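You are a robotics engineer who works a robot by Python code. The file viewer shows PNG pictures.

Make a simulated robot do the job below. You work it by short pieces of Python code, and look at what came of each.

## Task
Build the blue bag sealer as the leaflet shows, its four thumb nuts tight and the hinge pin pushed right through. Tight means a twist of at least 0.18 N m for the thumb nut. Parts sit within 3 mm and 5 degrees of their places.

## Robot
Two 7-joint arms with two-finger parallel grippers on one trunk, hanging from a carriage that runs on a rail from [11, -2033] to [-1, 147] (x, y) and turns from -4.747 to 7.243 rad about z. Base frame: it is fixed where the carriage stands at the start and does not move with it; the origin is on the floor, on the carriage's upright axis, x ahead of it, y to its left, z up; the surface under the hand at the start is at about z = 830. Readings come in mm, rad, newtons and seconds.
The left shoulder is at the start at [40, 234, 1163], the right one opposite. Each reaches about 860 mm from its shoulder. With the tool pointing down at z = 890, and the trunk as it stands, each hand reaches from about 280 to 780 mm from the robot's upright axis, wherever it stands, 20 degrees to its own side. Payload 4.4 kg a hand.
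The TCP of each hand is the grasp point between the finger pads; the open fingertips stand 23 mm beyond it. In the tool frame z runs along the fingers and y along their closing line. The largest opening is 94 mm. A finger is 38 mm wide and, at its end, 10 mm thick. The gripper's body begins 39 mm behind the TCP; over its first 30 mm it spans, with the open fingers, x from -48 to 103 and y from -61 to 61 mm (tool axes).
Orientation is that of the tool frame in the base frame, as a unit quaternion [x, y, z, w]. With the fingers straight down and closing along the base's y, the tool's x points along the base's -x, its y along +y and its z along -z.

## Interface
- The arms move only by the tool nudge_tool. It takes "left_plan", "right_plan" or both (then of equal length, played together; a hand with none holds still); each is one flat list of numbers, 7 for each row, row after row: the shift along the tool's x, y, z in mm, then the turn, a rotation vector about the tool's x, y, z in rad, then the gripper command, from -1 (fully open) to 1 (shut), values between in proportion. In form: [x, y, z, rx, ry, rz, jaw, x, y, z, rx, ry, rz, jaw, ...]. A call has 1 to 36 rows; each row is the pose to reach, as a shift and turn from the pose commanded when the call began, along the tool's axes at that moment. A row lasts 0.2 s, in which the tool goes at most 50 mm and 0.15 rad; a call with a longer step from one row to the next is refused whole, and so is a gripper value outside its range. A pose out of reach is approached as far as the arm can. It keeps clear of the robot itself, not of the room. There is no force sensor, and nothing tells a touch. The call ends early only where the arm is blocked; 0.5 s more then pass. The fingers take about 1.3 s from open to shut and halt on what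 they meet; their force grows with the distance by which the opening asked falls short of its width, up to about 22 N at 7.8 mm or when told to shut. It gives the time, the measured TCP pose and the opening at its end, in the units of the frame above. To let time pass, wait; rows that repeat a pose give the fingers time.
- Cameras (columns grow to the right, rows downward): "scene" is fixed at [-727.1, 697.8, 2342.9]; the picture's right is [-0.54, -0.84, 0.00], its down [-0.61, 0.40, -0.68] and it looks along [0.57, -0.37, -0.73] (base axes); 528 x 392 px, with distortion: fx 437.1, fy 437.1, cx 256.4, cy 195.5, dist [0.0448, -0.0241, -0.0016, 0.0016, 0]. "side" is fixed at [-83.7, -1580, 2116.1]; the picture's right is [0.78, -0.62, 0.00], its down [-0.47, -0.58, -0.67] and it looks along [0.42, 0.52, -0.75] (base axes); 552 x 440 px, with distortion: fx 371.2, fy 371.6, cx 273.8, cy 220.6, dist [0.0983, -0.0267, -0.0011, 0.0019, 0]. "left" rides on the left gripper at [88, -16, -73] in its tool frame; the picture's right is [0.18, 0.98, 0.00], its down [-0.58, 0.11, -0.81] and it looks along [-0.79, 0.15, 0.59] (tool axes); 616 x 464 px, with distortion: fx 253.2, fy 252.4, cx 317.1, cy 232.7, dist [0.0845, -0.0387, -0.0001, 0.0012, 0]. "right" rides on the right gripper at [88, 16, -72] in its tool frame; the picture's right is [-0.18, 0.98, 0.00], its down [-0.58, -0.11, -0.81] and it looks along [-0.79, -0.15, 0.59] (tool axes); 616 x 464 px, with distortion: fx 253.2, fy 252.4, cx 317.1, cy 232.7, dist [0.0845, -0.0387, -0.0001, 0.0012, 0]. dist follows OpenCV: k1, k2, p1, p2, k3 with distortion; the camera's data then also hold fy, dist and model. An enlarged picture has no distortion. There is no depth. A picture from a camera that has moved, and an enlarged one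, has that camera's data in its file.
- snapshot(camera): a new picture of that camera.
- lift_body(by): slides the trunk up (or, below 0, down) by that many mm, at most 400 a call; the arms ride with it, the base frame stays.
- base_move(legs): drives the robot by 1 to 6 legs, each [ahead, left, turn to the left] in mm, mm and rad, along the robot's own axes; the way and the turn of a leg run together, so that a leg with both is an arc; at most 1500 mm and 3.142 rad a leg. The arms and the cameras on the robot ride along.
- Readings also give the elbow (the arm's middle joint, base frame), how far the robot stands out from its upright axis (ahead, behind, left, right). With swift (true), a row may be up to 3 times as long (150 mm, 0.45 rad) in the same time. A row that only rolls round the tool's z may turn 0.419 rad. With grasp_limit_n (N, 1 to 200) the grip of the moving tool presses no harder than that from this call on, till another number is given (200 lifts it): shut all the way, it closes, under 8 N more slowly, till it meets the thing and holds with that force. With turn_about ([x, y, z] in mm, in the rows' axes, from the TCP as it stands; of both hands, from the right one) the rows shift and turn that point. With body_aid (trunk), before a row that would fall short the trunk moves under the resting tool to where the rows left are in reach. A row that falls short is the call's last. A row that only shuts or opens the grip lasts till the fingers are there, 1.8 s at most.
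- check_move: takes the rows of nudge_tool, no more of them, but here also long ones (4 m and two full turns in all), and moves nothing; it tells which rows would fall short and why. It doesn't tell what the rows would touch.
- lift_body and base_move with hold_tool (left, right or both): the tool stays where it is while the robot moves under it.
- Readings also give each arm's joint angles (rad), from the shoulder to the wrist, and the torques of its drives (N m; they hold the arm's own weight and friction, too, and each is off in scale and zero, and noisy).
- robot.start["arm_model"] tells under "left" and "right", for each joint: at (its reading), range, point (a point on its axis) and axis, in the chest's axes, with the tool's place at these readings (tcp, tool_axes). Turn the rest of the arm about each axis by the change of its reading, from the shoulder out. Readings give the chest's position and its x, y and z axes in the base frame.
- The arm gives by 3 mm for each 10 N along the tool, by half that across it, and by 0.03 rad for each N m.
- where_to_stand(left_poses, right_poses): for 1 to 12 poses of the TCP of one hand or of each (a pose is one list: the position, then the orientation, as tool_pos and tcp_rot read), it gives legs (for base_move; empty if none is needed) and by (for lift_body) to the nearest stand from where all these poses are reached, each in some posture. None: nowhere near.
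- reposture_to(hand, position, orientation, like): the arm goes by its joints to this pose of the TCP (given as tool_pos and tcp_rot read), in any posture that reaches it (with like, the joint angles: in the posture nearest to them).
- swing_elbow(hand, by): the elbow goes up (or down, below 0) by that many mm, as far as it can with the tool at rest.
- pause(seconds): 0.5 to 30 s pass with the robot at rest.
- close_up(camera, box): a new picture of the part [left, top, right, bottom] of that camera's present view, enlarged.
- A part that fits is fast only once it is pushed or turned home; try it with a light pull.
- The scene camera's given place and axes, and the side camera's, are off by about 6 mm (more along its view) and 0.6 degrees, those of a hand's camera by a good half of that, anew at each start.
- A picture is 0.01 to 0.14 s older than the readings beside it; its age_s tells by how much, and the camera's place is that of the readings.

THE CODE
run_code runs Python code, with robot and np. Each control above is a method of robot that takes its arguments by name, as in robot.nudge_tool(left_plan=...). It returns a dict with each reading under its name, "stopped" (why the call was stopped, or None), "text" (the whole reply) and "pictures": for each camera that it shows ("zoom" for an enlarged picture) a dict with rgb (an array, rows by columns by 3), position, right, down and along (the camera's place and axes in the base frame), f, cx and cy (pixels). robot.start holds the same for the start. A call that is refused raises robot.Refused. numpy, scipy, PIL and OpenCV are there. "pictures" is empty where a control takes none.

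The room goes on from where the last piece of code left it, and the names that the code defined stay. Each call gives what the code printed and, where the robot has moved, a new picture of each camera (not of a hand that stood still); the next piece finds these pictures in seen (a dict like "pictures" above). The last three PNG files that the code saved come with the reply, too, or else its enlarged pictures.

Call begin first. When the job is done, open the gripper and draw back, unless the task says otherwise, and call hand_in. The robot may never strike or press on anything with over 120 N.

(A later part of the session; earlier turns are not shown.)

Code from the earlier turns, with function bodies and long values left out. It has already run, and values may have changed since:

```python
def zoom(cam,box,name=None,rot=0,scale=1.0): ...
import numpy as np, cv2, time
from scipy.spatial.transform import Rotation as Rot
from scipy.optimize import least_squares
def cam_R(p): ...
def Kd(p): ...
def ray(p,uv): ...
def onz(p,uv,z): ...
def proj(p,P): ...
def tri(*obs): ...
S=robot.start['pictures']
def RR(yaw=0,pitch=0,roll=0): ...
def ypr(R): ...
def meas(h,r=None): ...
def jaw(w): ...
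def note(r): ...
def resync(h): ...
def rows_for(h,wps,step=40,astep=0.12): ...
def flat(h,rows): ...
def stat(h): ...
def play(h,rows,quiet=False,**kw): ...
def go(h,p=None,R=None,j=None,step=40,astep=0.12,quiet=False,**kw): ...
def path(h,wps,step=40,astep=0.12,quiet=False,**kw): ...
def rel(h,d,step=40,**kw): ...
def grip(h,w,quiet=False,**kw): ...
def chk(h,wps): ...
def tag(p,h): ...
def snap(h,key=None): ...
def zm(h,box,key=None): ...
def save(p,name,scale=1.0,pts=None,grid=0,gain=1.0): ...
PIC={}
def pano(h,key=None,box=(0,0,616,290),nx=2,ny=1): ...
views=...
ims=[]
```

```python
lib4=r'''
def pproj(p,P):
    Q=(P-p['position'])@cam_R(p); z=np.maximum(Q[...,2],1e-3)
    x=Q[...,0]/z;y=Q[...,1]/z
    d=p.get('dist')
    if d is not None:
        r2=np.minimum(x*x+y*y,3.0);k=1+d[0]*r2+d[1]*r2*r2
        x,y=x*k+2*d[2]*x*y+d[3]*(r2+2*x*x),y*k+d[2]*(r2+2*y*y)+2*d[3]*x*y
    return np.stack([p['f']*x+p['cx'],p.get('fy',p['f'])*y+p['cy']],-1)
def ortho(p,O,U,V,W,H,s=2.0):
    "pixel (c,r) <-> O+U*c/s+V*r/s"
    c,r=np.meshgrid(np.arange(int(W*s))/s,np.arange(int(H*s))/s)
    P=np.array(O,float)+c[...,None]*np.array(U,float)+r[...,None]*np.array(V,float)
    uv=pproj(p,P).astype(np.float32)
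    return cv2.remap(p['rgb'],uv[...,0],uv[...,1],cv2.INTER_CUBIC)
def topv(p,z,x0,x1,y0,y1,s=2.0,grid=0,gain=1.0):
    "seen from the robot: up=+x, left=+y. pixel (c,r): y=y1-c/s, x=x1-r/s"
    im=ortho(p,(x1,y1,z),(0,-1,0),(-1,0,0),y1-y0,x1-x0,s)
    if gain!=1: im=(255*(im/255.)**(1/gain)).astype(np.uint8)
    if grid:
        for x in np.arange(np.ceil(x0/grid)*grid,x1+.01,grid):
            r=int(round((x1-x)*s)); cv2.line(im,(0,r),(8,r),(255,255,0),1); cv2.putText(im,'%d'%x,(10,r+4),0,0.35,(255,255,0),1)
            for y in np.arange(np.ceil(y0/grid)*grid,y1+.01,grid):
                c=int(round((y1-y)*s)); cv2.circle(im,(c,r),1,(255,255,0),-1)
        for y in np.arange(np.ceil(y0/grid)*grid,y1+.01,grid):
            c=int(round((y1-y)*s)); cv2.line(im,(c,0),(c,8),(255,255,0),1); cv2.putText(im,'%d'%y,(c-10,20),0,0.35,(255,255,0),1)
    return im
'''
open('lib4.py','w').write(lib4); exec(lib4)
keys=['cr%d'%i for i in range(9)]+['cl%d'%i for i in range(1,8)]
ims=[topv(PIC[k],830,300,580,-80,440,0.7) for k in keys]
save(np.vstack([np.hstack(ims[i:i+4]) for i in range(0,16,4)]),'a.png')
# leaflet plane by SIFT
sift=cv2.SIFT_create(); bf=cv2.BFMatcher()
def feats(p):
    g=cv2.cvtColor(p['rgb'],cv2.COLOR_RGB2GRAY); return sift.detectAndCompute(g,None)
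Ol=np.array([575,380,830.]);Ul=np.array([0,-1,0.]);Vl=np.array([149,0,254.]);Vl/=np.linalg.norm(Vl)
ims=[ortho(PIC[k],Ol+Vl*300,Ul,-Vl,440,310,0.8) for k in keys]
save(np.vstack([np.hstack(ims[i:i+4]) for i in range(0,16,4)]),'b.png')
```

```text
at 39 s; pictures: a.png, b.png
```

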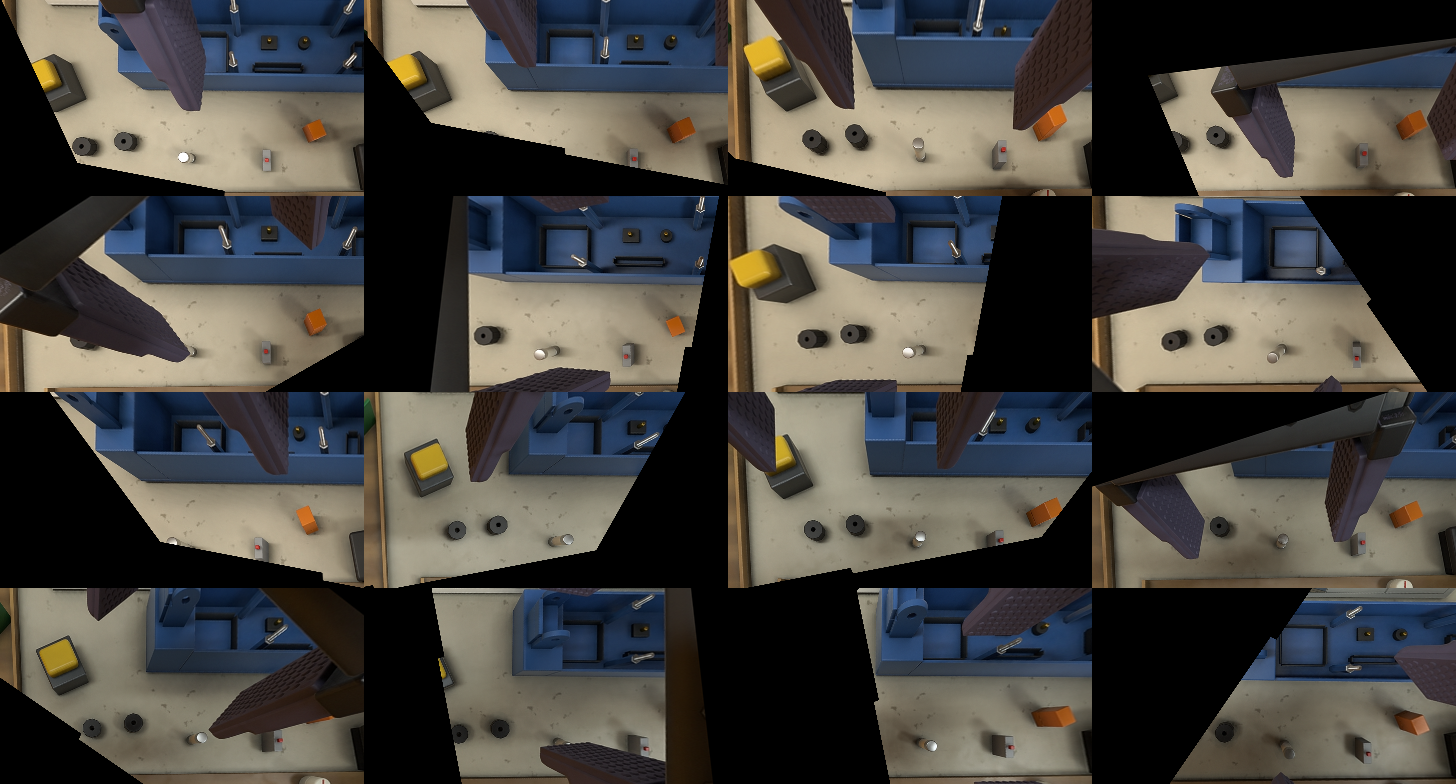

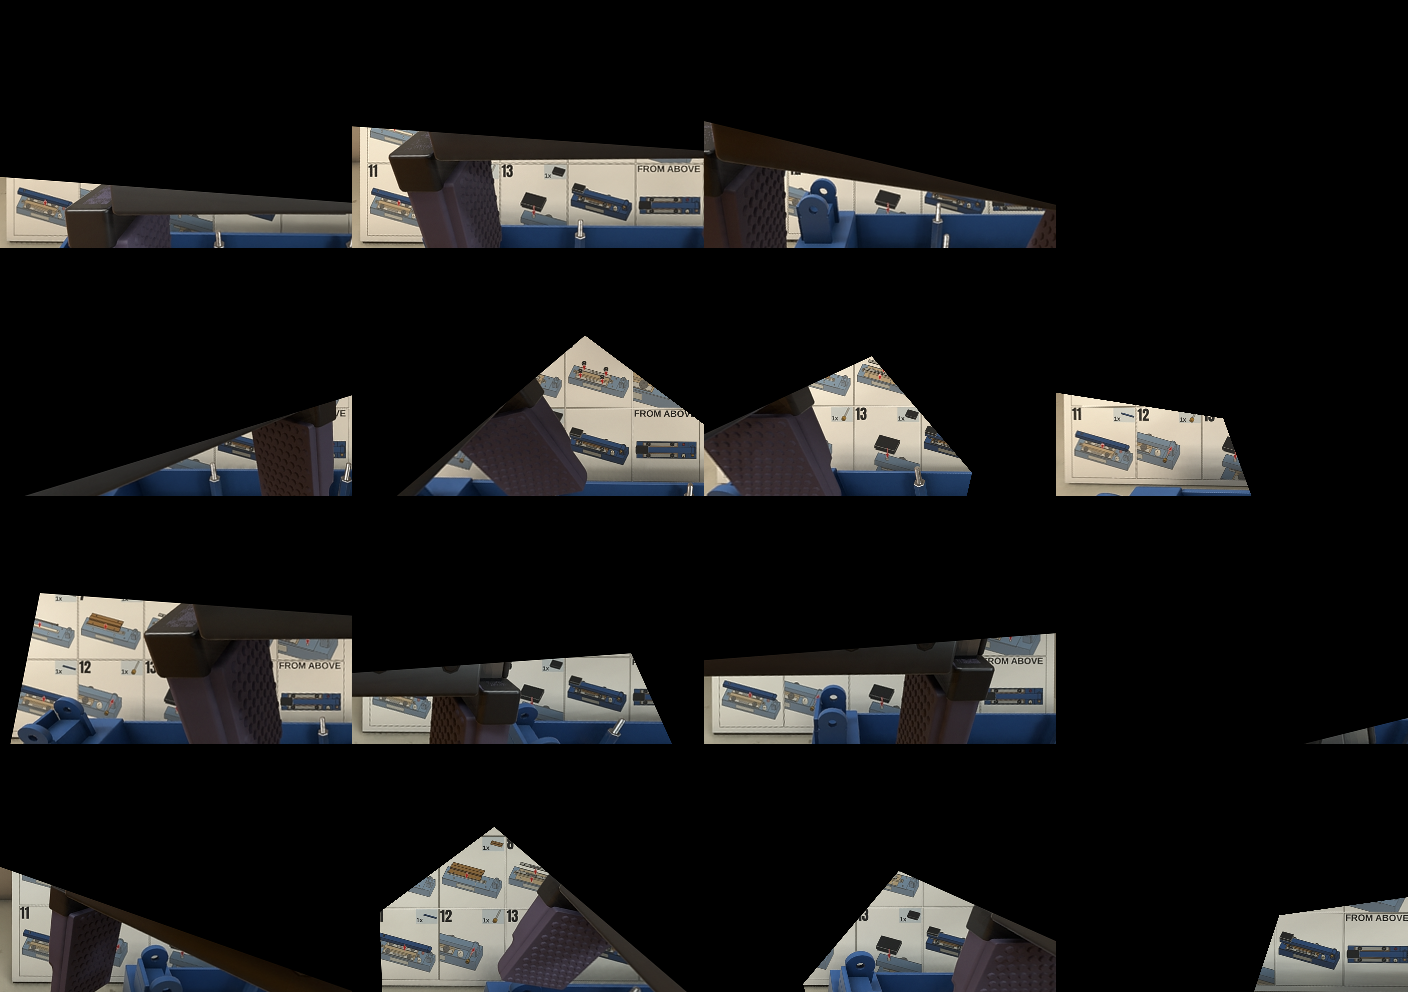

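```python
lib5=r'''
from scipy import sparse
def bandp(im):
    g=np.log(cv2.cvtColor(im,cv2.COLOR_RGB2GRAY).astype(np.float32)+20)
    return cv2.GaussianBlur(g,(0,0),1.2)-cv2.GaussianBlur(g,(0,0),5)
def subpix(m):
    r,c=np.unravel_index(np.argmax(m),m.shape)
    if r in(0,m.shape[0]-1) or c in(0,m.shape[1]-1): return None
    dx=0.5*(m[r,c-1]-m[r,c+1])/(m[r,c-1]-2*m[r,c]+m[r,c+1]-1e-9)
    dy=0.5*(m[r-1,c]-m[r+1,c])/(m[r-1,c]-2*m[r,c]+m[r+1,c]-1e-9)
    return c+dx,r+dy,m[r,c]
HW=16
def patch(p,X,U,V,hw):
    return ortho(p,X-(U+V)*hw/2.,U,V,(2*hw+1)/2.+.01,(2*hw+1)/2.+.01,2.0)
def match(p,L,sr,thr=0.8):
    X,U,V,T=L['X'],L['U'],L['V'],L['T']
    uv=pproj(p,X); H,W=p['rgb'].shape[:2]
    if not(8<uv[0]<W-8 and 8<uv[1]<H-8): return None
    if (X-p['position'])@cam_R(p)[:,2]<20: return None
    n=int(sr*2); im=patch(p,X,U,V,HW+n+8)
    b=bandp(im)[8:-8,8:-8]
    s=subpix(cv2.matchTemplate(b,T,cv2.TM_CCOEFF_NORMED))
    if s is None or s[2]<thr: return None
    return pproj(p,X+U*(s[0]-n)/2+V*(s[1]-n)/2),s[2]
MOUNT={'right':(np.array([88,16,-72.]),np.array([[-0.184,0.983,0],[-0.58,-0.109,-0.807],[-0.793,-0.148,0.59]]).T),
       'left':(np.array([88,-16,-73.]),np.array([[0.184,0.983,0],[-0.58,0.109,-0.807],[-0.793,0.148,0.59]]).T)}
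def setpose(p,pos,R):
    q=dict(p); q.setdefault('raw',(np.array(p['position']),cam_R(p)))
    q.update(position=np.array(pos),right=R[:,0],down=R[:,1],along=R[:,2]); return q
'''
open('lib5.py','w').write(lib5); exec(lib5)
# nominal mounts from the data
for h in('left','right'):
    ps=[p for p in PIC.values() if p.get('hand')==h]
    t=np.array([p['tool'][1].T@(p['position']-p['tool'][0]) for p in ps]); Rs=Rot.from_matrix([p['tool'][1].T@cam_R(p) for p in ps])
    Rm=Rs.mean(); print(h,t.mean(0),t.std(0),np.degrees((Rm.inv()*Rs).as_rotvec().std(0)))
    MOUNT[h]=(t.mean(0),Rm.as_matrix())
def tablemask(im):
    f=im.astype(float); m=(f[...,1]>75)&(f[...,1]/(f[...,0]+1)>0.85)&(f[...,2]/(f[...,0]+1)<0.95)&(f[...,2]/(f[...,0]+1)>0.55)
    return cv2.erode(m.astype(np.uint8),np.ones((2*HW+9,2*HW+9),np.uint8))
def leafmask(im):
    f=im.astype(float); m=(f.sum(-1)>420)&(f[...,2]<f[...,0])
    m=cv2.morphologyEx(m.astype(np.uint8),cv2.MORPH_CLOSE,np.ones((45,45),np.uint8))
    return cv2.erode(m,np.ones((2*HW+9,2*HW+9),np.uint8))
planes=[('t',np.array([580,440,830.]),np.array([0,-1,0.]),np.array([-1,0,0.]),520,280,tablemask),('l',Ol+Vl*200,Ul,-Vl,440,200,leafmask)]
def build(V_,keys,planes,sr,thr=0.8):
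    LM=[]
    for nm,O,U,V,W,H,mf in planes:
        taken={k:[] for k in keys}
        for k in keys:
            im=ortho(V_[k],O,U,V,W,H,2.0); b=bandp(im); m=mf(im)
            if m.sum()<10: continue
            c=cv2.goodFeaturesToTrack(b,60,0.05,14,mask=m,blockSize=9)
            if c is None: continue
            for u,v in c[:,0]:
                X=O+U*u/2+V*v/2; uv=pproj(V_[k],X)
                if any(np.linalg.norm(uv-t)<10 for t in taken[k]): continue
                T=bandp(patch(V_[k],X,U,V,HW+8))[8:-8,8:-8]
                if T.std()<0.008: continue
                L=dict(X=X,U=U,V=V,T=T,pl=nm,obs={k:uv})
                for k2 in keys:
                    if k2==k: continue
                    r=match(V_[k2],L,sr,thr)
                    if r: L['obs'][k2]=r[0]
                if len(L['obs'])>=3:
                    LM.append(L)
                    for k2,uv2 in L['obs'].items(): taken[k2].append(uv2)
    return LM
t=time.time(); LM=build(PIC,keys,planes,10); print(time.time()-t,len(LM),sum(L['pl']=='t' for L in LM),{k:sum(k in L['obs'] for L in LM) for k in keys})
```

```text
left [ 88.09 -16.24 -74.12] [0.6  1.15 0.77] [0.07 0.05 0.08]
right [ 87.27  16.26 -73.1 ] [0.72 1.13 0.97] [0.11 0.08 0.07]
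14.459875583648682 157 64 {'cr0': 46, 'cr1': 87, 'cr2': 50, 'cr3': 24, 'cr4': 51, 'cr5': 80, 'cr6': 54, 'cr7': 85, 'cr8': 63, 'cl1': 55, 'cl2': 82, 'cl3': 38, 'cl4': 54, 'cl5': 80, 'cl6': 55, 'cl7': 64}
at 39 s; pictures: none, as the robot has not moved
```

```python
def camtool(p):
    pos,R=p.get('raw',(p['position'],cam_R(p))); t,Rm=MOUNT[p['hand']]
    Rt=R@Rm.T; return pos-Rt@t,Rt
def BA(keys,LM,HE0=None):
    n=len(keys); ki={k:i for i,k in enumerate(keys)}
    obs=[(ki[k],j,uv) for j,L in enumerate(LM) for k,uv in L['obs'].items()]
    oi=np.array([o[0] for o in obs]);oj=np.array([o[1] for o in obs]);ouv=np.array([o[2] for o in obs])
    hi=np.array([0 if PIC[k]['hand']=='left' else 1 for k in keys])
    tp=np.array([PIC[k]['tool'][0] for k in keys]);tR=Rot.from_matrix([PIC[k]['tool'][1] for k in keys])
    cp=np.array([camtool(PIC[k])[0] for k in keys]);cR=Rot.from_matrix([camtool(PIC[k])[1] for k in keys])
    mt=np.array([MOUNT[h][0] for h in('left','right')]);mR=Rot.from_matrix([MOUNT[h][1] for h in('left','right')])
    F=np.array([[PIC[k]['f'],PIC[k]['cx'],PIC[k]['cy']] for k in keys])
    def unpack(x):
        he=x[:12].reshape(2,6);v=x[12:12+6*n].reshape(n,6);X=x[12+6*n:].reshape(-1,3)
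        P=tp+v[:,:3];R=Rot.from_rotvec(v[:,3:]/100)*tR
        ht=mt+he[:,:3];hR=Rot.from_rotvec(he[:,3:]/100)*mR
        return he,v,X,P,R,ht,hR,P+R.apply(ht[hi]),R*hR[hi]
    def res(x):
        he,v,X,P,R,ht,hR,C,CR=unpack(x)
        Q=CR[oi].inv().apply(X[oj]-C[oi]); uv=Q[:,:2]/Q[:,2:]*F[oi,:1]+F[oi,1:]
        e=(uv-ouv)/0.3; nrm=np.linalg.norm(e,axis=1,keepdims=True); e=e*np.sqrt(np.log1p((nrm/2)**2)*4)/(nrm+1e-9)
        return np.r_[e.ravel(),(v/[.7,.7,.7,.25,.25,.25]).ravel(),(np.c_[(P-cp)/0.7,(R*cR.inv()).as_rotvec()*100/.25]).ravel(),(he/[3,3,3,.7,.7,.7]).ravel()]
    x0=np.r_[np.zeros(12+6*n),np.array([L['X'] for L in LM]).ravel()]
    m=len(obs);Sp=sparse.lil_matrix((2*m+12*n+12,len(x0)),dtype=int)
    for a,(i,j,_) in enumerate(obs):
        Sp[2*a:2*a+2,6*hi[i]:6*hi[i]+6]=1;Sp[2*a:2*a+2,12+6*i:18+6*i]=1;Sp[2*a:2*a+2,12+6*n+3*j:15+6*n+3*j]=1
    for i in range(n):
        Sp[2*m+6*i:2*m+6*i+6,12+6*i:18+6*i]=1;Sp[2*m+6*n+6*i:2*m+6*n+6*i+6,12+6*i:18+6*i]=1
    for i in range(12):Sp[2*m+12*n+i,i]=1
    from scipy.optimize._numdiff import approx_derivative,group_columns
    Sp=Sp.tocsr();g=group_columns(Sp);x=x0.copy()
    # plain GN first, then robust
    def plain(x):
        r=res(x).copy();he,v,X,P,R,ht,hR,C,CR=unpack(x)
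        Q=CR[oi].inv().apply(X[oj]-C[oi]); uv=Q[:,:2]/Q[:,2:]*F[oi,:1]+F[oi,1:]
        r[:2*m]=((uv-ouv)/0.3).ravel(); return r
    for it in range(25):
        r=plain(x);J=approx_derivative(plain,x,sparsity=(Sp,g),method='2-point',abs_step=1e-4)
        nrm=np.linalg.norm(r[:2*m].reshape(-1,2),axis=1);c=max(2,30*0.7**it)
        w=np.ones(len(r));w[:2*m]=np.repeat(1/(1+(nrm/c)**2),2)
        Jw=sparse.diags(w)@J;Hs=(J.T@Jw).toarray()+1e-6*np.eye(len(x));x=x-np.linalg.solve(Hs,Jw.T@r)
    he,v,X,P,R,ht,hR,C,CR=unpack(x)
    print('px median',np.median(nrm)*.3,'inl',np.mean(nrm<3));print('he',he,'sd',np.sqrt(np.diag(np.linalg.inv(Hs))[:12]))
    for nm,a,b in[('tool',tp,tR),('cam',cp,cR),('cmd',np.array([PIC[k]['cmd'][0] for k in keys]),Rot.from_matrix([PIC[k]['cmd'][1] for k in keys]))]:
        for h_ in(0,1):
            s=hi==h_;e=np.degrees((R*b.inv()).as_rotvec())[s];print(nm,h_,(P-a)[s].mean(0),(P-a)[s].std(0),e.mean(0),e.std(0))
    for j,L in enumerate(LM):L['X']=X[j];L['e']=np.median(nrm[oj==j])*.3
    VV={k:setpose(PIC[k],C[i],CR[i].as_matrix()) for i,k in enumerate(keys)}
    for i,k in enumerate(keys):VV[k]['true']=(P[i],R[i].as_matrix())
    return VV,{h:(ht[i],hR[i].as_matrix()) for i,h in enumerate(('left','right'))}
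VV,HE=BA(keys,LM)
Xt=np.array([L['X'] for L in LM if L['pl']=='t' and L['e']<.6]);print(len(Xt),np.median(Xt[:,2]),Xt[:,2].std())
Xl=np.array([L['X'] for L in LM if L['pl']=='l' and L['e']<.6]);c=Xl.mean(0);u,s,vt=np.linalg.svd(Xl-c);print(len(Xl),c,vt[2]*100,s/np.sqrt(len(Xl)))
```

```text
px median 0.09371767055965485 inl 0.987603305785124
he [[ 3.59 -1.   -0.95 -0.23  0.47  0.9 ]
 [-4.14  2.14  3.88 -0.44 -0.46  0.2 ]] sd [0.34 0.3  0.73 0.09 0.09 0.16 0.3  0.28 0.71 0.08 0.08 0.15]
tool 0 [-0.    0.15 -0.07] [0.32 0.47 0.6 ] [0.02 0.03 0.01] [0.08 0.05 0.06]
tool 1 [ 0.04  0.04 -0.01] [0.66 0.82 0.57] [-0.01  0.   -0.01] [0.08 0.06 0.07]
cam 0 [-0.04 -0.49  0.13] [0.64 0.67 0.29] [-0.02  0.02 -0.01] [0.05 0.06 0.07]
cam 1 [-0.01  0.23 -0.04] [0.37 0.7  0.62] [ 0.   -0.03  0.  ] [0.06 0.06 0.04]
cmd 0 [ 0.4  -0.69 -0.58] [0.33 0.79 0.65] [ 0.05 -0.24  0.04] [0.1  0.07 0.09]
cmd 1 [ 1.65 -0.53 -0.51] [0.64 0.61 0.23] [-0.13 -0.13 -0.03] [0.09 0.11 0.15]
64 830.7261739614439 0.13073757248751222
92 [595.46 155.77 883.2 ] [-86.68   1.54  49.83] [134.44  21.51   0.27]
at 39 s; pictures: none, as the robot has not moved
```

```python
LM=[L for L in LM if L['e']<0.4]
for L in LM:
    # best template: nearest view, at refined poses
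    k=min(L['obs'],key=lambda k:np.linalg.norm(VV[k]['position']-L['X'])/VV[k]['f']/max(0.3,abs(np.cross(L['U'],L['V'])@(VV[k]['position']-L['X']))/np.linalg.norm(VV[k]['position']-L['X'])))
    if L['pl']=='l':
        nn=vt[2]; L['U']=np.cross([0,0,1.],nn)/np.linalg.norm(np.cross([0,0,1.],nn)); L['V']=np.cross(nn,L['U'])
    L['T']=bandp(patch(VV[k],L['X'],L['U'],L['V'],HW+8))[8:-8,8:-8]
PIC.update(VV)
lib6=r'''
def prior(p):
    tp,tR=p['tool'];cp,cR=camtool(p)
    return (tp+cp)/2,Rot.from_matrix([tR,cR]).mean().as_matrix()
def withtool(p,P,R):
    ht,hR=HE[p['hand']];q=setpose(p,P+R@ht,R@hR);q['true']=(P,R);return q
def loc(p,key=None,quiet=False):
    P0,Rp=prior(p);q=withtool(p,P0,Rp);ob=[]
    for L in LM:
        r=match(q,L,3,0.82)
        if r:ob.append((L['X'],r[0]))
    n=0
    if len(ob)>=3:
        X=np.array([o[0] for o in ob]);uv=np.array([o[1] for o in ob]);sg=0.3*max(1,p['f']/500)
        def mk(x):return withtool(p,P0+x[:3],Rot.from_rotvec(x[3:]/100).as_matrix()@Rp)
        w=np.ones(len(X));x=np.zeros(6)
        for it in range(5):
            x=least_squares(lambda x:np.r_[((pproj(mk(x),X)-uv)/sg*w[:,None]).ravel(),x/[.4,.4,.4,.09,.09,.09]],x).x
            e=np.linalg.norm(pproj(mk(x),X)-uv,axis=1)/sg;w=1/np.sqrt(1+(e/1.5)**2)
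        n=int((e<2.5).sum())
        if n>=3:q=mk(x)
    q['n']=n
    if not quiet:print('loc',p['hand'],'n',n,'/',len(ob),'true',q['true'][0],ypr(q['true'][1]),'d',q['true'][0]-P0)
    if key:PIC[key]=q
    return q
def sameas(p,q): return withtool(p,*q['true'])
def look(h,key=None,**kw): return loc(pano(h,**kw),key)
def zat(q,X,half,key=None):
    "zoom of q's (unmoved) camera on point X, half-size in mm"
    h=q['hand'];b=dict(q);b.update(f=253.2,fy=252.4,cx=317.1,cy=232.7,dist=np.array([0.0845,-0.0387,-0.0001,0.0012,0]))
    c=pproj(b,np.array(X,float));d=(np.array(X)-q['position'])@cam_R(q)[:,2];r=max(half*253/d,30)
    box=[max(0,c[0]-r*1.33),max(0,c[1]-r),min(616,c[0]+r*1.33),min(464,c[1]+r)]
    z=sameas(zm(h,box),q)
    if key:PIC[key]=z
    return z
def seg(a,b,n=12,m=0.08):
    a=np.array(a,float);b=np.array(b,float);t=np.linspace(m,1-m,n)[:,None]
    return a+(b-a)*t,np.tile((b-a)/np.linalg.norm(b-a),(n,1))
def circ(c,r,n=20,u=(1,0,0),v=(0,1,0),a0=0,a1=360):
    t=np.radians(np.linspace(a0,a1,n,endpoint=(a1-a0)<360))[:,None];u=np.array(u,float);v=np.array(v,float)
    return np.array(c,float)+r*(np.cos(t)*u+np.sin(t)*v),-np.sin(t)*u+np.cos(t)*v
def poly(P,n=10,closed=True,m=0.1):
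    P=list(P);return [seg(P[i],P[(i+1)%len(P)],n,m) for i in range(len(P)-(0 if closed else 1))]
def Rz(a): return Rot.from_euler('z',a,degrees=True).as_matrix()
def rect(c,yaw,a,b):
    "a along x, b along y before yaw"
    return np.array(c,float)+np.array([[-a,-b,0],[a,-b,0],[a,b,0],[-a,b,0]])/2@Rz(yaw).T
def cat(L): return np.vstack([l[0] for l in L]),np.vstack([l[1] for l in L])
def efit(model,x0,views,sr=(2.0,1.0,0.6),sd=None,quiet=False,thr=2.0):
    "model(x,p)->list of curves; sr in mm"
    from scipy.ndimage import map_coordinates
    x=np.array(x0,float);x00=x.copy();sd=np.array(sd if sd is not None else [10]*len(x),float)
    G=[cv2.GaussianBlur(p['rgb'].astype(np.float32),(0,0),0.8) for p in views]
    for s in sr:
        D=[]
        for p,g in zip(views,G):
            P,T=cat(model(x,p));uv=pproj(p,P);t=pproj(p,P+T*.1)-uv;t/=np.linalg.norm(t,axis=1,keepdims=True)+1e-9;n=np.c_[-t[:,1],t[:,0]]
            k=p['f']/np.maximum((P-p['position'])@cam_R(p)[:,2],10);r=np.maximum(s*k,2.0)
            o=np.linspace(-1,1,41)[None,:]*r[:,None];gr=0
            for ch in range(3):
                d=0
                for a in(-1.5,0,1.5):
                    for sg in(-1,1):
                        Q=uv[:,None,:]+n[:,None,:]*(o[...,None]+sg*.7)+t[:,None,:]*a
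                        d=d+sg*map_coordinates(g[...,ch],[Q[...,1],Q[...,0]],order=1,mode='nearest')/3
                gr=gr+d*d
            gr=np.sqrt(gr);i=np.argmax(gr*np.exp(-.5*np.linspace(-1,1,41)**2),1);ii=np.arange(len(i))
            for _ in range(6):
                up=gr[ii,np.minimum(i+1,40)]>gr[ii,i];dn=gr[ii,np.maximum(i-1,0)]>gr[ii,i];i=np.clip(i+up-(dn&~up),0,40)
            H,W=g.shape[:2];ok=(i>0)&(i<40)&(gr[ii,i]>thr)&(uv[:,0]>3)&(uv[:,1]>3)&(uv[:,0]<W-3)&(uv[:,1]<H-3)
            D.append((uv+n*o[ii,i][:,None],n,ok,k))
        def rs(x): return np.concatenate([(((pproj(p,cat(model(x,p))[0])-e)*n).sum(1)/k)[ok] for p,(e,n,ok,k) in zip(views,D)])
        for c in(s/2,s/3,s/4):
            w=1/np.sqrt(1+(rs(x)/c)**2)**2
            x=least_squares(lambda x:np.r_[rs(x)*w/0.3,(x-x00)/sd],x).x
    e=rs(x)
    if not quiet:print('fit',x,'n',len(e),'med',round(float(np.median(abs(e))),3),'inl',round(float(np.mean(abs(e)<.3)),2))
    return x
def tile(p,X,half,size=350,curves=None,pts=None,gain=1.0,rot=False):
    "square crop of p about point X, with overlay"
    X=np.array(X,float);c=pproj(p,X);k=p['f']/((X-p['position'])@cam_R(p)[:,2]);s=size/(2*half*k)
    M=np.array([[s,0,size/2-s*c[0]],[0,s,size/2-s*c[1]]]);im=cv2.warpAffine(p['rgb'],M,(size,size),flags=cv2.INTER_CUBIC)
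    if gain!=1: im=(255*(im/255.)**(1/gain)).astype(np.uint8)
    if curves:
        for u in pproj(p,cat(curves)[0])*s+M[:,2]: cv2.circle(im,(int(u[0]*8),int(u[1]*8)),8,(255,40,40),-1,cv2.LINE_AA,3)
    if pts is not None:
        for u in np.atleast_2d(pproj(p,np.array(pts,float)))*s+M[:,2]: cv2.drawMarker(im,(int(round(u[0])),int(round(u[1]))),(0,255,0),0,9,1)
    TL.append((p,M));return im
TL=[]
def sheet(ims,name='a.png',cols=4):
    ims=list(ims);cols=min(cols,len(ims))
    while len(ims)%cols:ims.append(np.zeros_like(ims[0]))
    save(np.vstack([np.hstack(ims[i:i+cols]) for i in range(0,len(ims),cols)]),name)
    SH[name]=(TL[:],cols,ims[0].shape[0]);TL.clear()
SH={}
def pk(name,u,v):
    "picture and pixel for a click on a sheet"
    T,cols,size=SH[name];p,M=T[int(v//size)*cols+int(u//size)]
    return p,(np.array([u%size,v%size])-M[:,2])/M[0,0]
def tr(name,*uvs): return tri(*[pk(name,*uv) for uv in uvs])
'''
open('lib6.py','w').write(lib6); exec(lib6)
for k in ['r1','r2','r3','r4','l1','l2']: loc(PIC[k],k)
loc(PIC['cr3'])
save(np.vstack([topv(PIC[k],880,430,570,-80,270,4,20,1.4) for k in ['cr0','cl7']]),'a.png')
save(np.vstack([topv(PIC[k],880,430,570,-80,270,4,20,1.4) for k in ['r4','cr5']]),'b.png')
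```

```text
loc right n 33 / 33 true [ 301.04   39.11 1019.37] [-0.17 30.11 -0.21] d [-0.66 -0.08  0.68]
loc right n 42 / 42 true [ 401.53   59.67 1020.18] [-0.09 30.2  -0.18] d [0.24 0.56 0.49]
loc right n 55 / 55 true [471.13  79.44 999.42] [-0.19 30.23 -0.22] d [-0.19  0.73  0.29]
loc right n 47 / 47 true [470.95 179.02 999.9 ] [-0.18 30.12 -0.29] d [ 0.13  1.3  -0.56]
loc left n 30 / 31 true [ 339.38  600.42 1028.76] [ 0.18 24.8  -0.09] d [-0.25  0.93  0.23]
loc left n 21 / 22 true [ 460.04  599.6  1030.09] [ 0.24 24.74 -0.07] d [0.42 0.65 0.34]
loc right n 22 / 22 true [341.1   99.08 959.45] [ -0.06  24.88 -10.13] d [-0.21 -0.21 -0.1 ]
at 39 s; pictures: a.png, b.png
```

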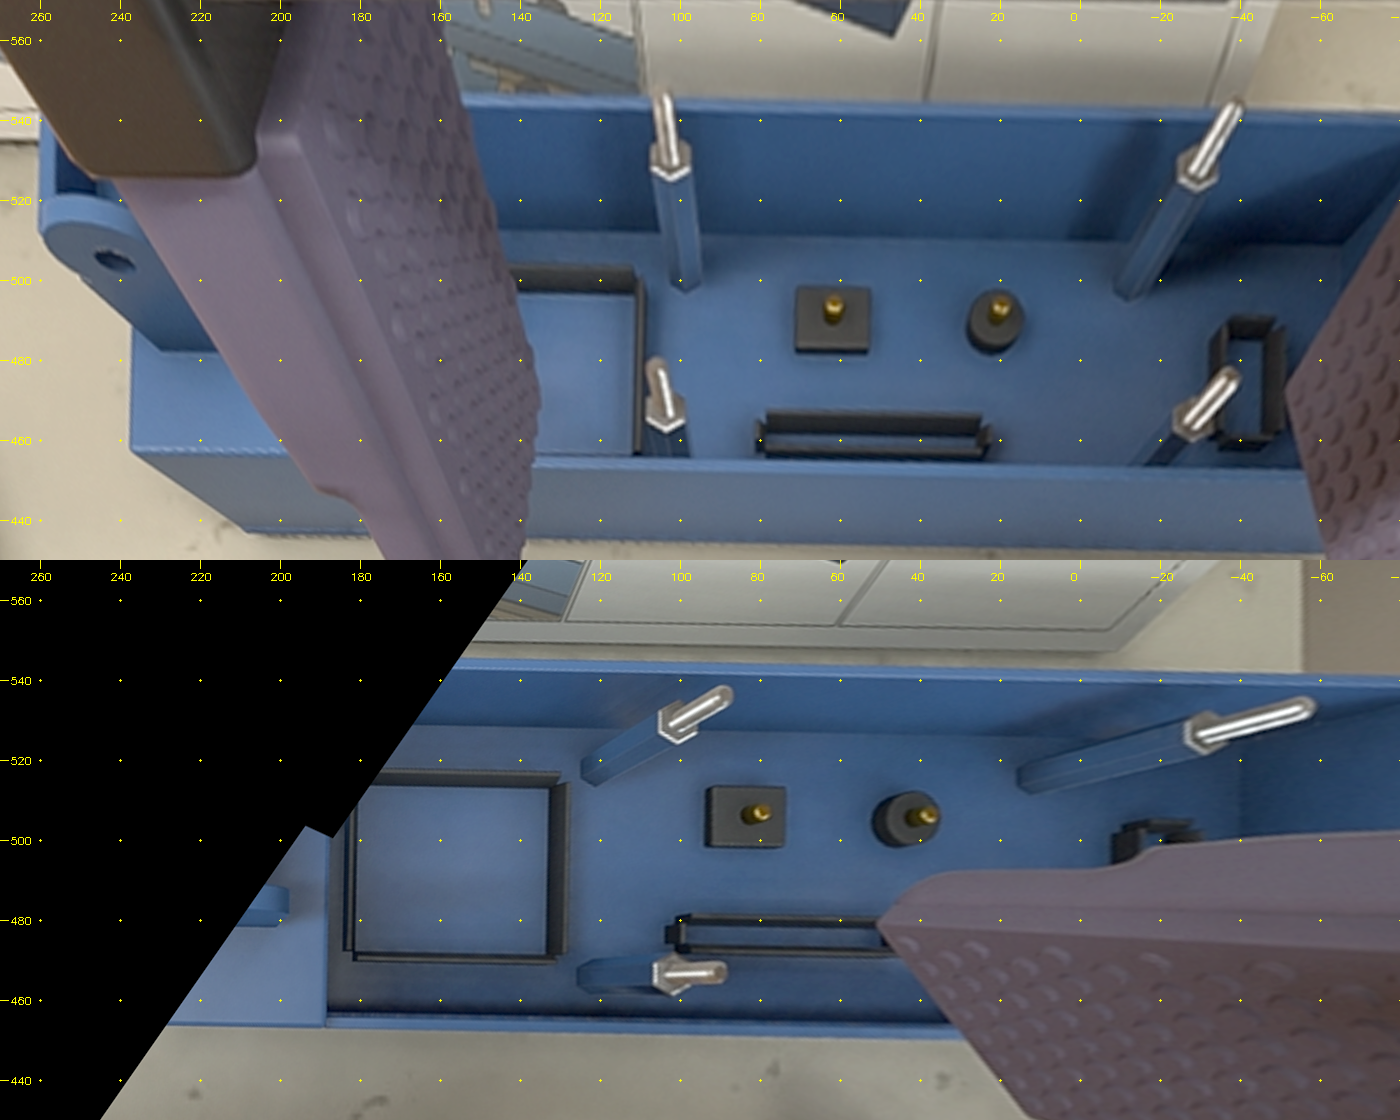

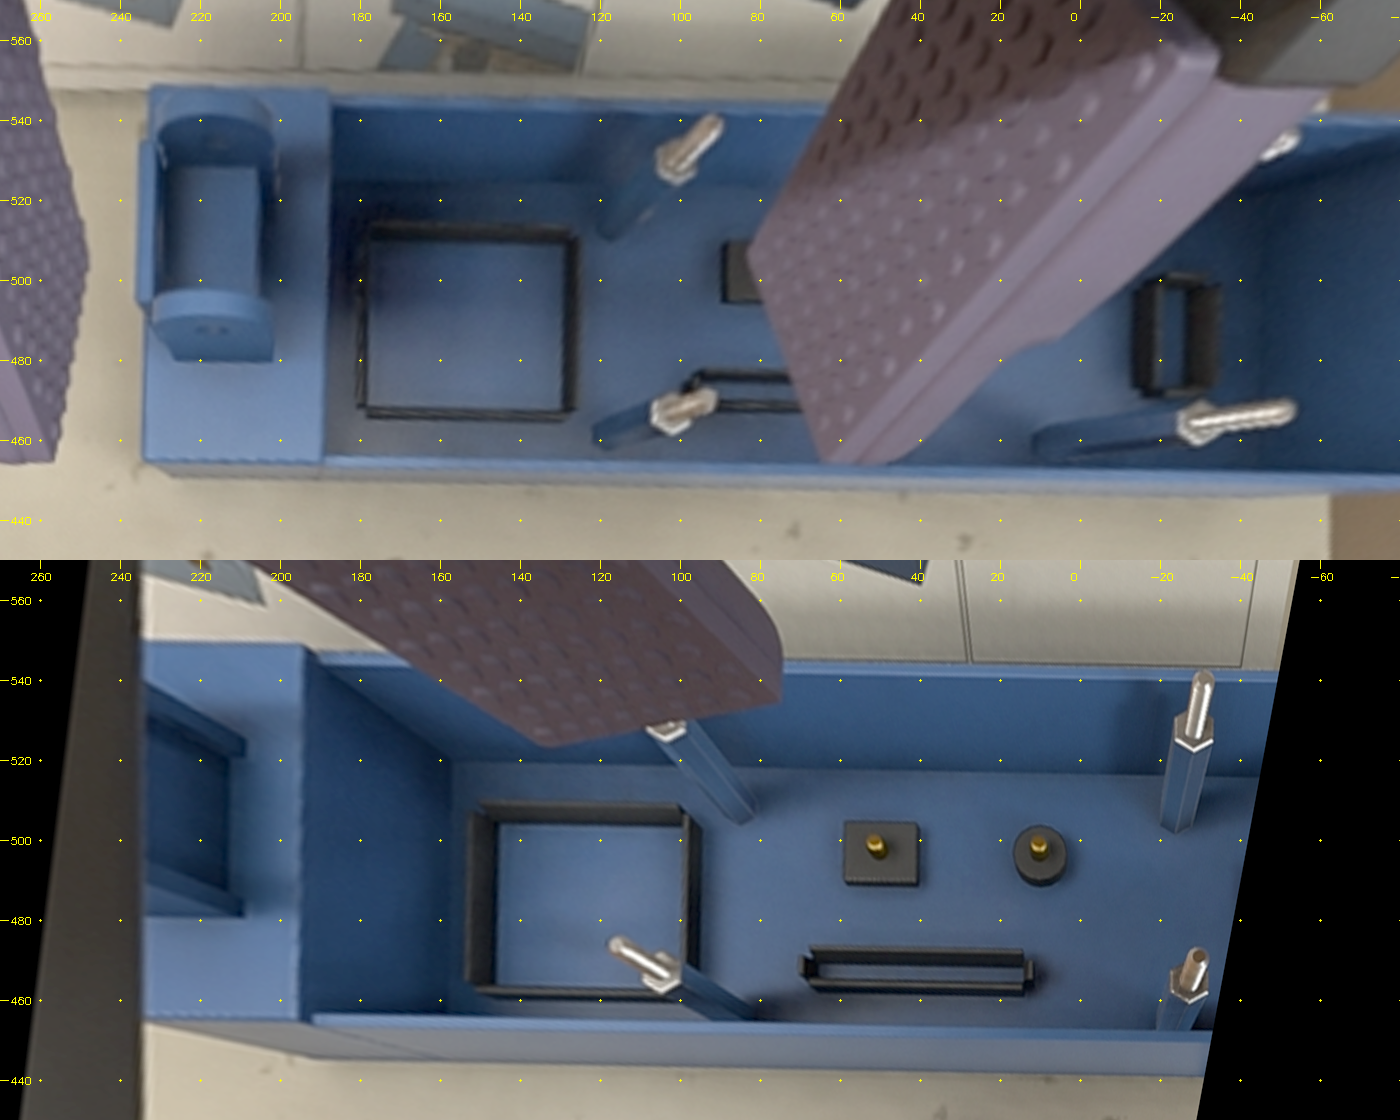

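```python
q=PIC['cl7']
tg=dict(tf=(497,148,840),rel=(513,63,842),pcb=(479,55,842),sw=(497,-45,842))
for n_ in ['tf','rel','pcb']: zat(q,tg[n_],45,'s1'+n_)
go('left',(480,40,990),RR(-90,25)); q=look('left','b2')
for n_ in ['rel','sw','pcb']: zat(q,tg[n_],40,'s2'+n_)
save(np.vstack([topv(PIC[k],838,450,550,-90,200,4.8,10,1.5) for k in ['cl7','b2']]),'a.png')
sheet([tile(PIC['s2sw'],tg['sw'],30,460,gain=1.6),tile(PIC['s2rel'],(513,45,842),36,460,gain=1.6),tile(PIC['s1rel'],(513,45,842),36,460,gain=1.6),tile(PIC['s1tf'],tg['tf'],45,460,gain=1.6),tile(PIC['s1pcb'],tg['pcb'],40,460,gain=1.6),tile(PIC['s2pcb'],tg['pcb'],40,460,gain=1.6)],'b.png',3)
```

```text
left p [481.3  38.5 989.9] ypr [-89.31  24.98   0.48] err [ 1.3 -1.5 -0.1] rot [-0.01 -0.44  0.48] w 94.0 q [ 1.72  0.2  -1.85  1.68  1.64 -1.74 -0.11] elb [ 410.  281. 1219.]
loc left n 36 / 36 true [480.98  38.39 989.74] [-89.34  25.01   0.5 ] d [ 0.08 -0.46  0.74]
at 41 s; pictures: scene, left, side, a.png, b.png
```

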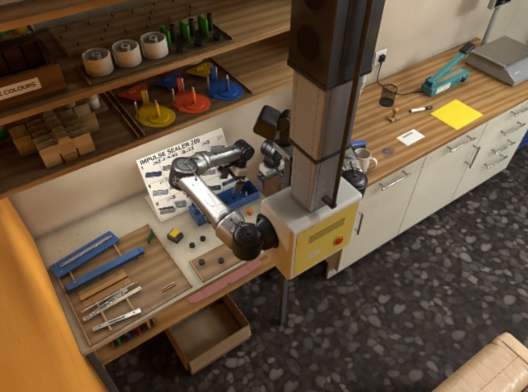

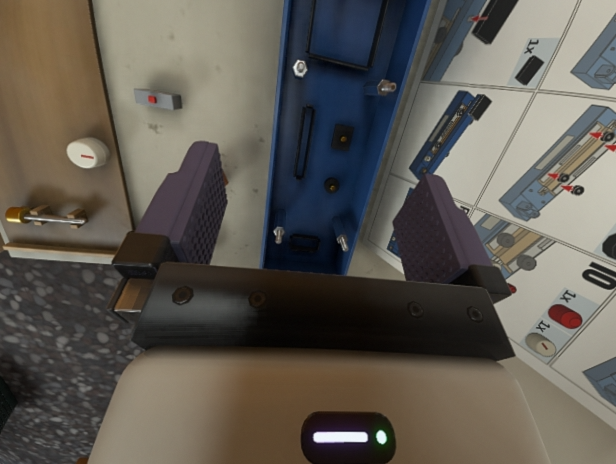

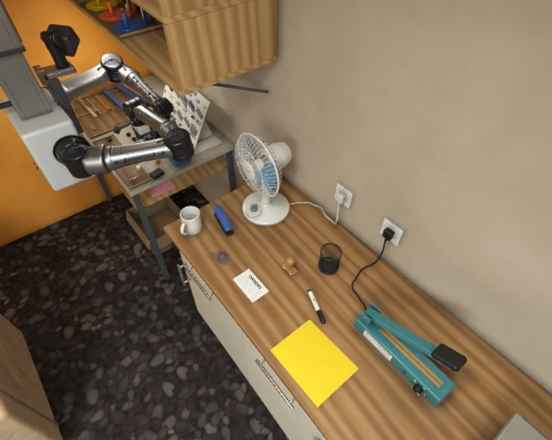

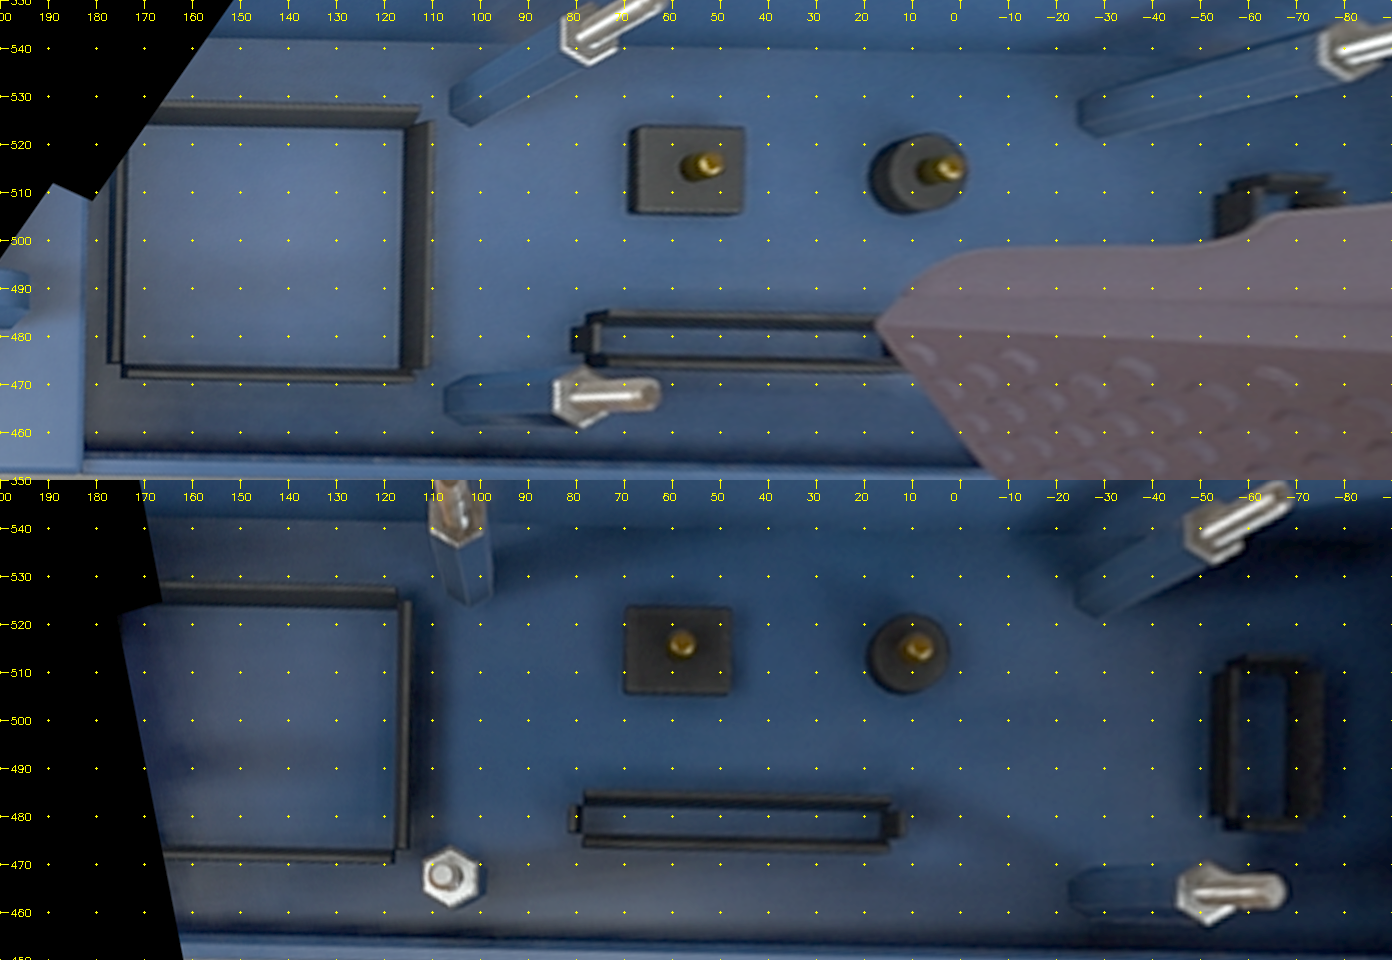

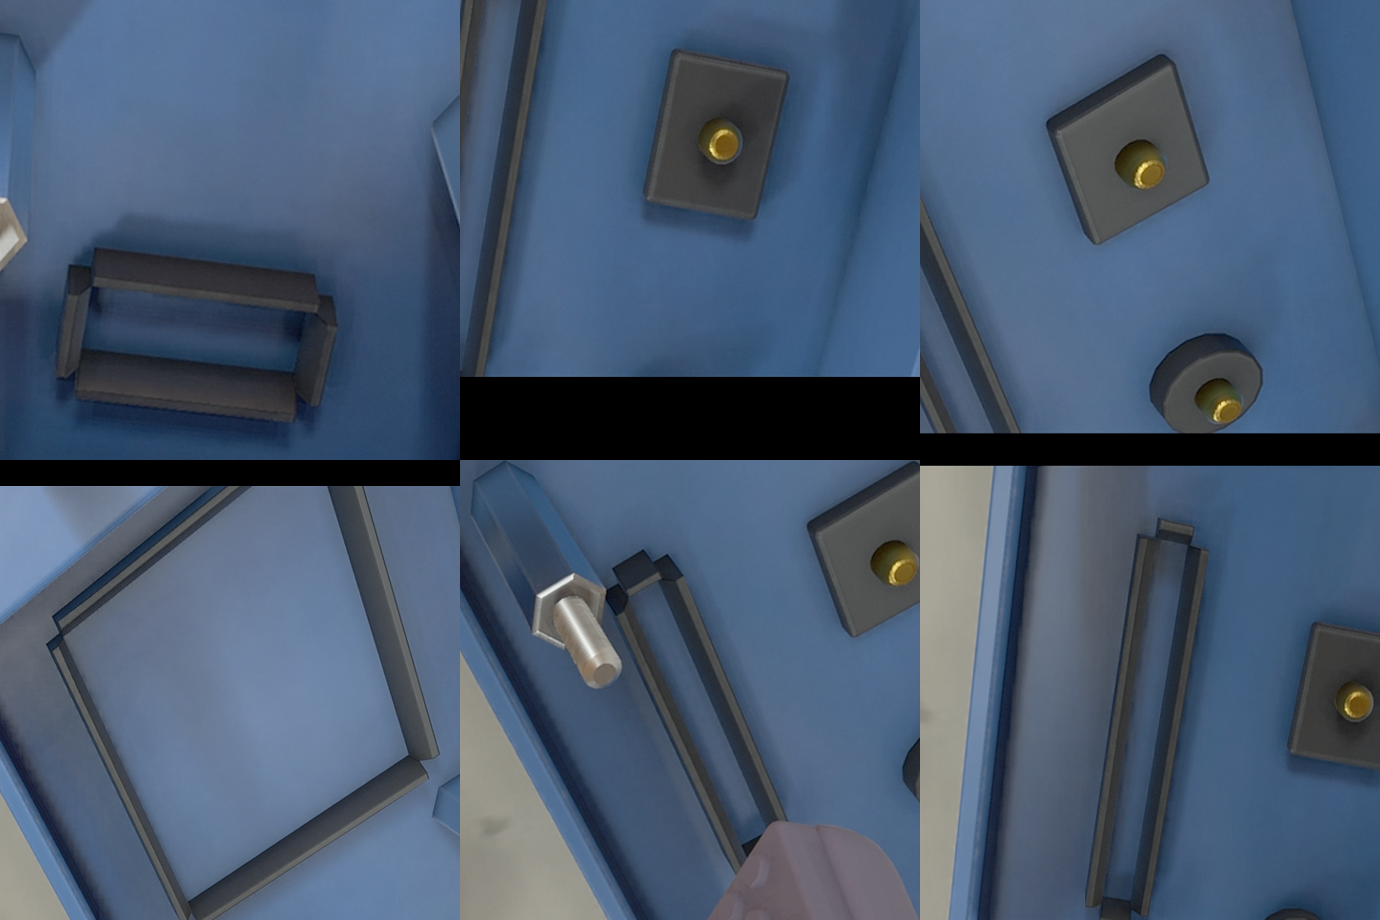

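```python
print('relay peg',tr('b.png',(722,146),(1148,174)))
print('pad corner',tr('b.png',(789,73),(1209,182)) , tr('b.png',(756,218),(1209,182)))
vs=[PIC[k] for k in keys+['b2','r3','r4','r2']]
def rim(x,p): return poly(rect((x[0],x[1],x[2]),x[3],x[4],x[5]),20)
xr=efit(rim,(498.5,72,881,-1,92,320),vs,(3,1.5,.8,.5))
def B(u,v,z): return np.array([BX[0],BX[1],0])+Rz(BX[2])@np.array([u,v,z],float)
def Binv(P): return (np.array(P)-np.array([BX[0],BX[1],0]))@Rz(BX[2])
BX=[xr[0],xr[1],xr[3]]
# floor: inner rectangles of the seats
def seat(x,p): return poly(rect((x[0],x[1],x[2]),BX[2],x[3],x[4]),14,m=.15)
xtf=efit(seat,(498.5,146,835,51,57),[PIC[k] for k in['s1tf','cl7','b2','cr5','cr7','cr6']],(1.5,.8,.5))
xpcb=efit(seat,(479.3,46,835,5.5,61),[PIC[k] for k in['s1pcb','s2pcb','b2','cr5']],(1.,.6,.4))
xsw=efit(seat,(495,-61,835,30,11),[PIC[k] for k in['s2sw','r4','cr0','b2']],(1.5,.8,.5))
for x in(xtf,xpcb,xsw): print(Binv(x[:3]))
sheet([tile(PIC['s2sw'],xsw[:3],22,460,seat(xsw,0),gain=1.6),tile(PIC['cr0'],xsw[:3],22,460,seat(xsw,0),gain=1.6),tile(PIC['s1tf'],xtf[:3],45,460,seat(xtf,0),gain=1.6),tile(PIC['s2pcb'],xpcb[:3],36,460,seat(xpcb,0),gain=1.6),tile(PIC['cr5'],xpcb[:3],40,460,seat(xpcb,0),gain=1.6),tile(PIC['r4'],xr[:3],200,460,rim(xr,0),gain=1.6)],'b.png',3)
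```

```text
relay peg (array([513.81,  58.88, 849.09]), [0.03, 0.03])
pad corner (array([514.  ,  72.66, 878.98]), [0.31, 0.31]) (array([522.34,  48.67, 843.95]), [0.14, 0.14])
fit [498.34  72.91 882.71  -1.08  89.23 318.59] n 783 med 0.18 inl 0.61
fit [498.28 146.12 835.16  51.86  56.3 ] n 229 med 0.054 inl 0.84
fit [479.14  46.75 833.46   5.36  62.65] n 192 med 0.074 inl 0.83
fit [495.08 -60.82 835.6   30.04  12.78] n 165 med 0.409 inl 0.44
[ -1.44  73.19 835.16]
[-18.7  -26.52 833.46]
[  -0.73 -133.77  835.6 ]
at 41 s; pictures: b.png
```

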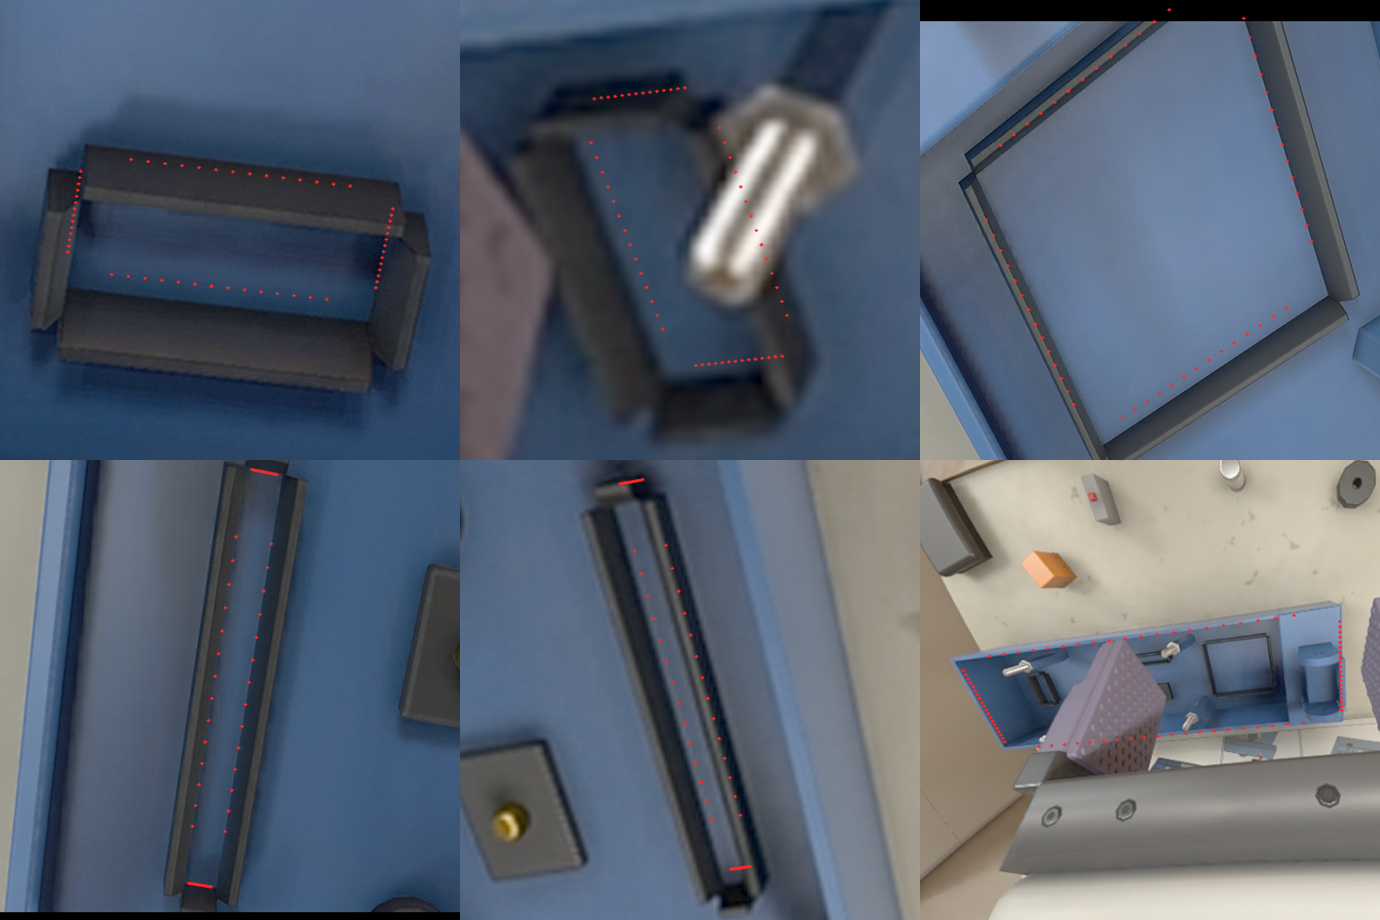

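```python
def seat(x,p,n=12):
    cx,cy,z0,a,b,t,h=x;c=np.array([cx,cy,z0]);R=Rz(BX[2]);out=[]
    for ax,sg in[(0,1),(0,-1),(1,1),(1,-1)]:
        nn=R[:,ax]*sg;tt=R[:,1-ax];d=(a,b)[ax]/2;l=(b,a)[ax]/2
        inner=(p['position']-(np.array(x00s[:3])+nn*x00s[3+ax]/2))@nn<0
        E=[(d,0),(d+t,h)] if inner else [(d+t,0)]
        for dd,zz in E: out.append(seg(c+nn*dd-tt*l+[0,0,zz],c+nn*dd+tt*l+[0,0,zz],n,.12))
    return out
sd=[3,3,2,3,3,1,2];ims=[]
x00s=(498.3,146,838,51.5,57.5,2.5,7);xtf=efit(seat,x00s,[PIC[k] for k in['s1tf','cl7','b2','cr5','cr7','cr6','cr0']],(1.5,.8,.5),sd)
ims+=[tile(PIC[k],xtf[:3],45,460,seat(xtf,PIC[k]),gain=1.6) for k in['s1tf','cr5']]
x00s=(479.3,46.7,838,5.5,63,2.5,7);xpcb=efit(seat,x00s,[PIC[k] for k in['s1pcb','s2pcb','b2','cr5','cr0']],(1.5,.8,.5),sd)
ims+=[tile(PIC[k],xpcb[:3],40,460,seat(xpcb,PIC[k]),gain=1.6) for k in['s2pcb','cr5']]
x00s=(495,-61,838,31,12,2.5,7);xsw=efit(seat,x00s,[PIC[k] for k in['s2sw','r4','cr0','b2']],(1.5,.8,.5),sd)
ims+=[tile(PIC[k],xsw[:3],25,460,seat(xsw,PIC[k]),gain=1.6) for k in['s2sw','cr0']]
sheet(ims,'b.png',3)
for x in(xtf,xpcb,xsw): print(Binv(x[:3]))
def disc(x,p): return [circ(x[:3],x[3],24)]
ims=[]
for X in [(529.5,102.5,899),(467,103.5,899),(527,-29.5,899),(464.5,-28.5,899)]:
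    ims+=[tile(PIC[k],X,14,230,pts=X) for k in['b2','cl7','cr5','cr0','cr4','cr7']]
sheet(ims,'a.png',6)
```

```text
fit [498.19 145.85 838.88  50.2   57.98   2.8    6.63] n 443 med 0.109 inl 0.71
fit [479.47  46.86 838.34   3.99  62.78   3.01   7.45] n 312 med 0.129 inl 0.61
fit [494.83 -61.04 838.64  29.3   12.05   3.49   6.02] n 276 med 0.177 inl 0.65
[ -1.53  72.92 838.88]
[-18.38 -26.4  838.34]
[  -0.98 -134.    838.64]
at 41 s; pictures: b.png, a.png
```

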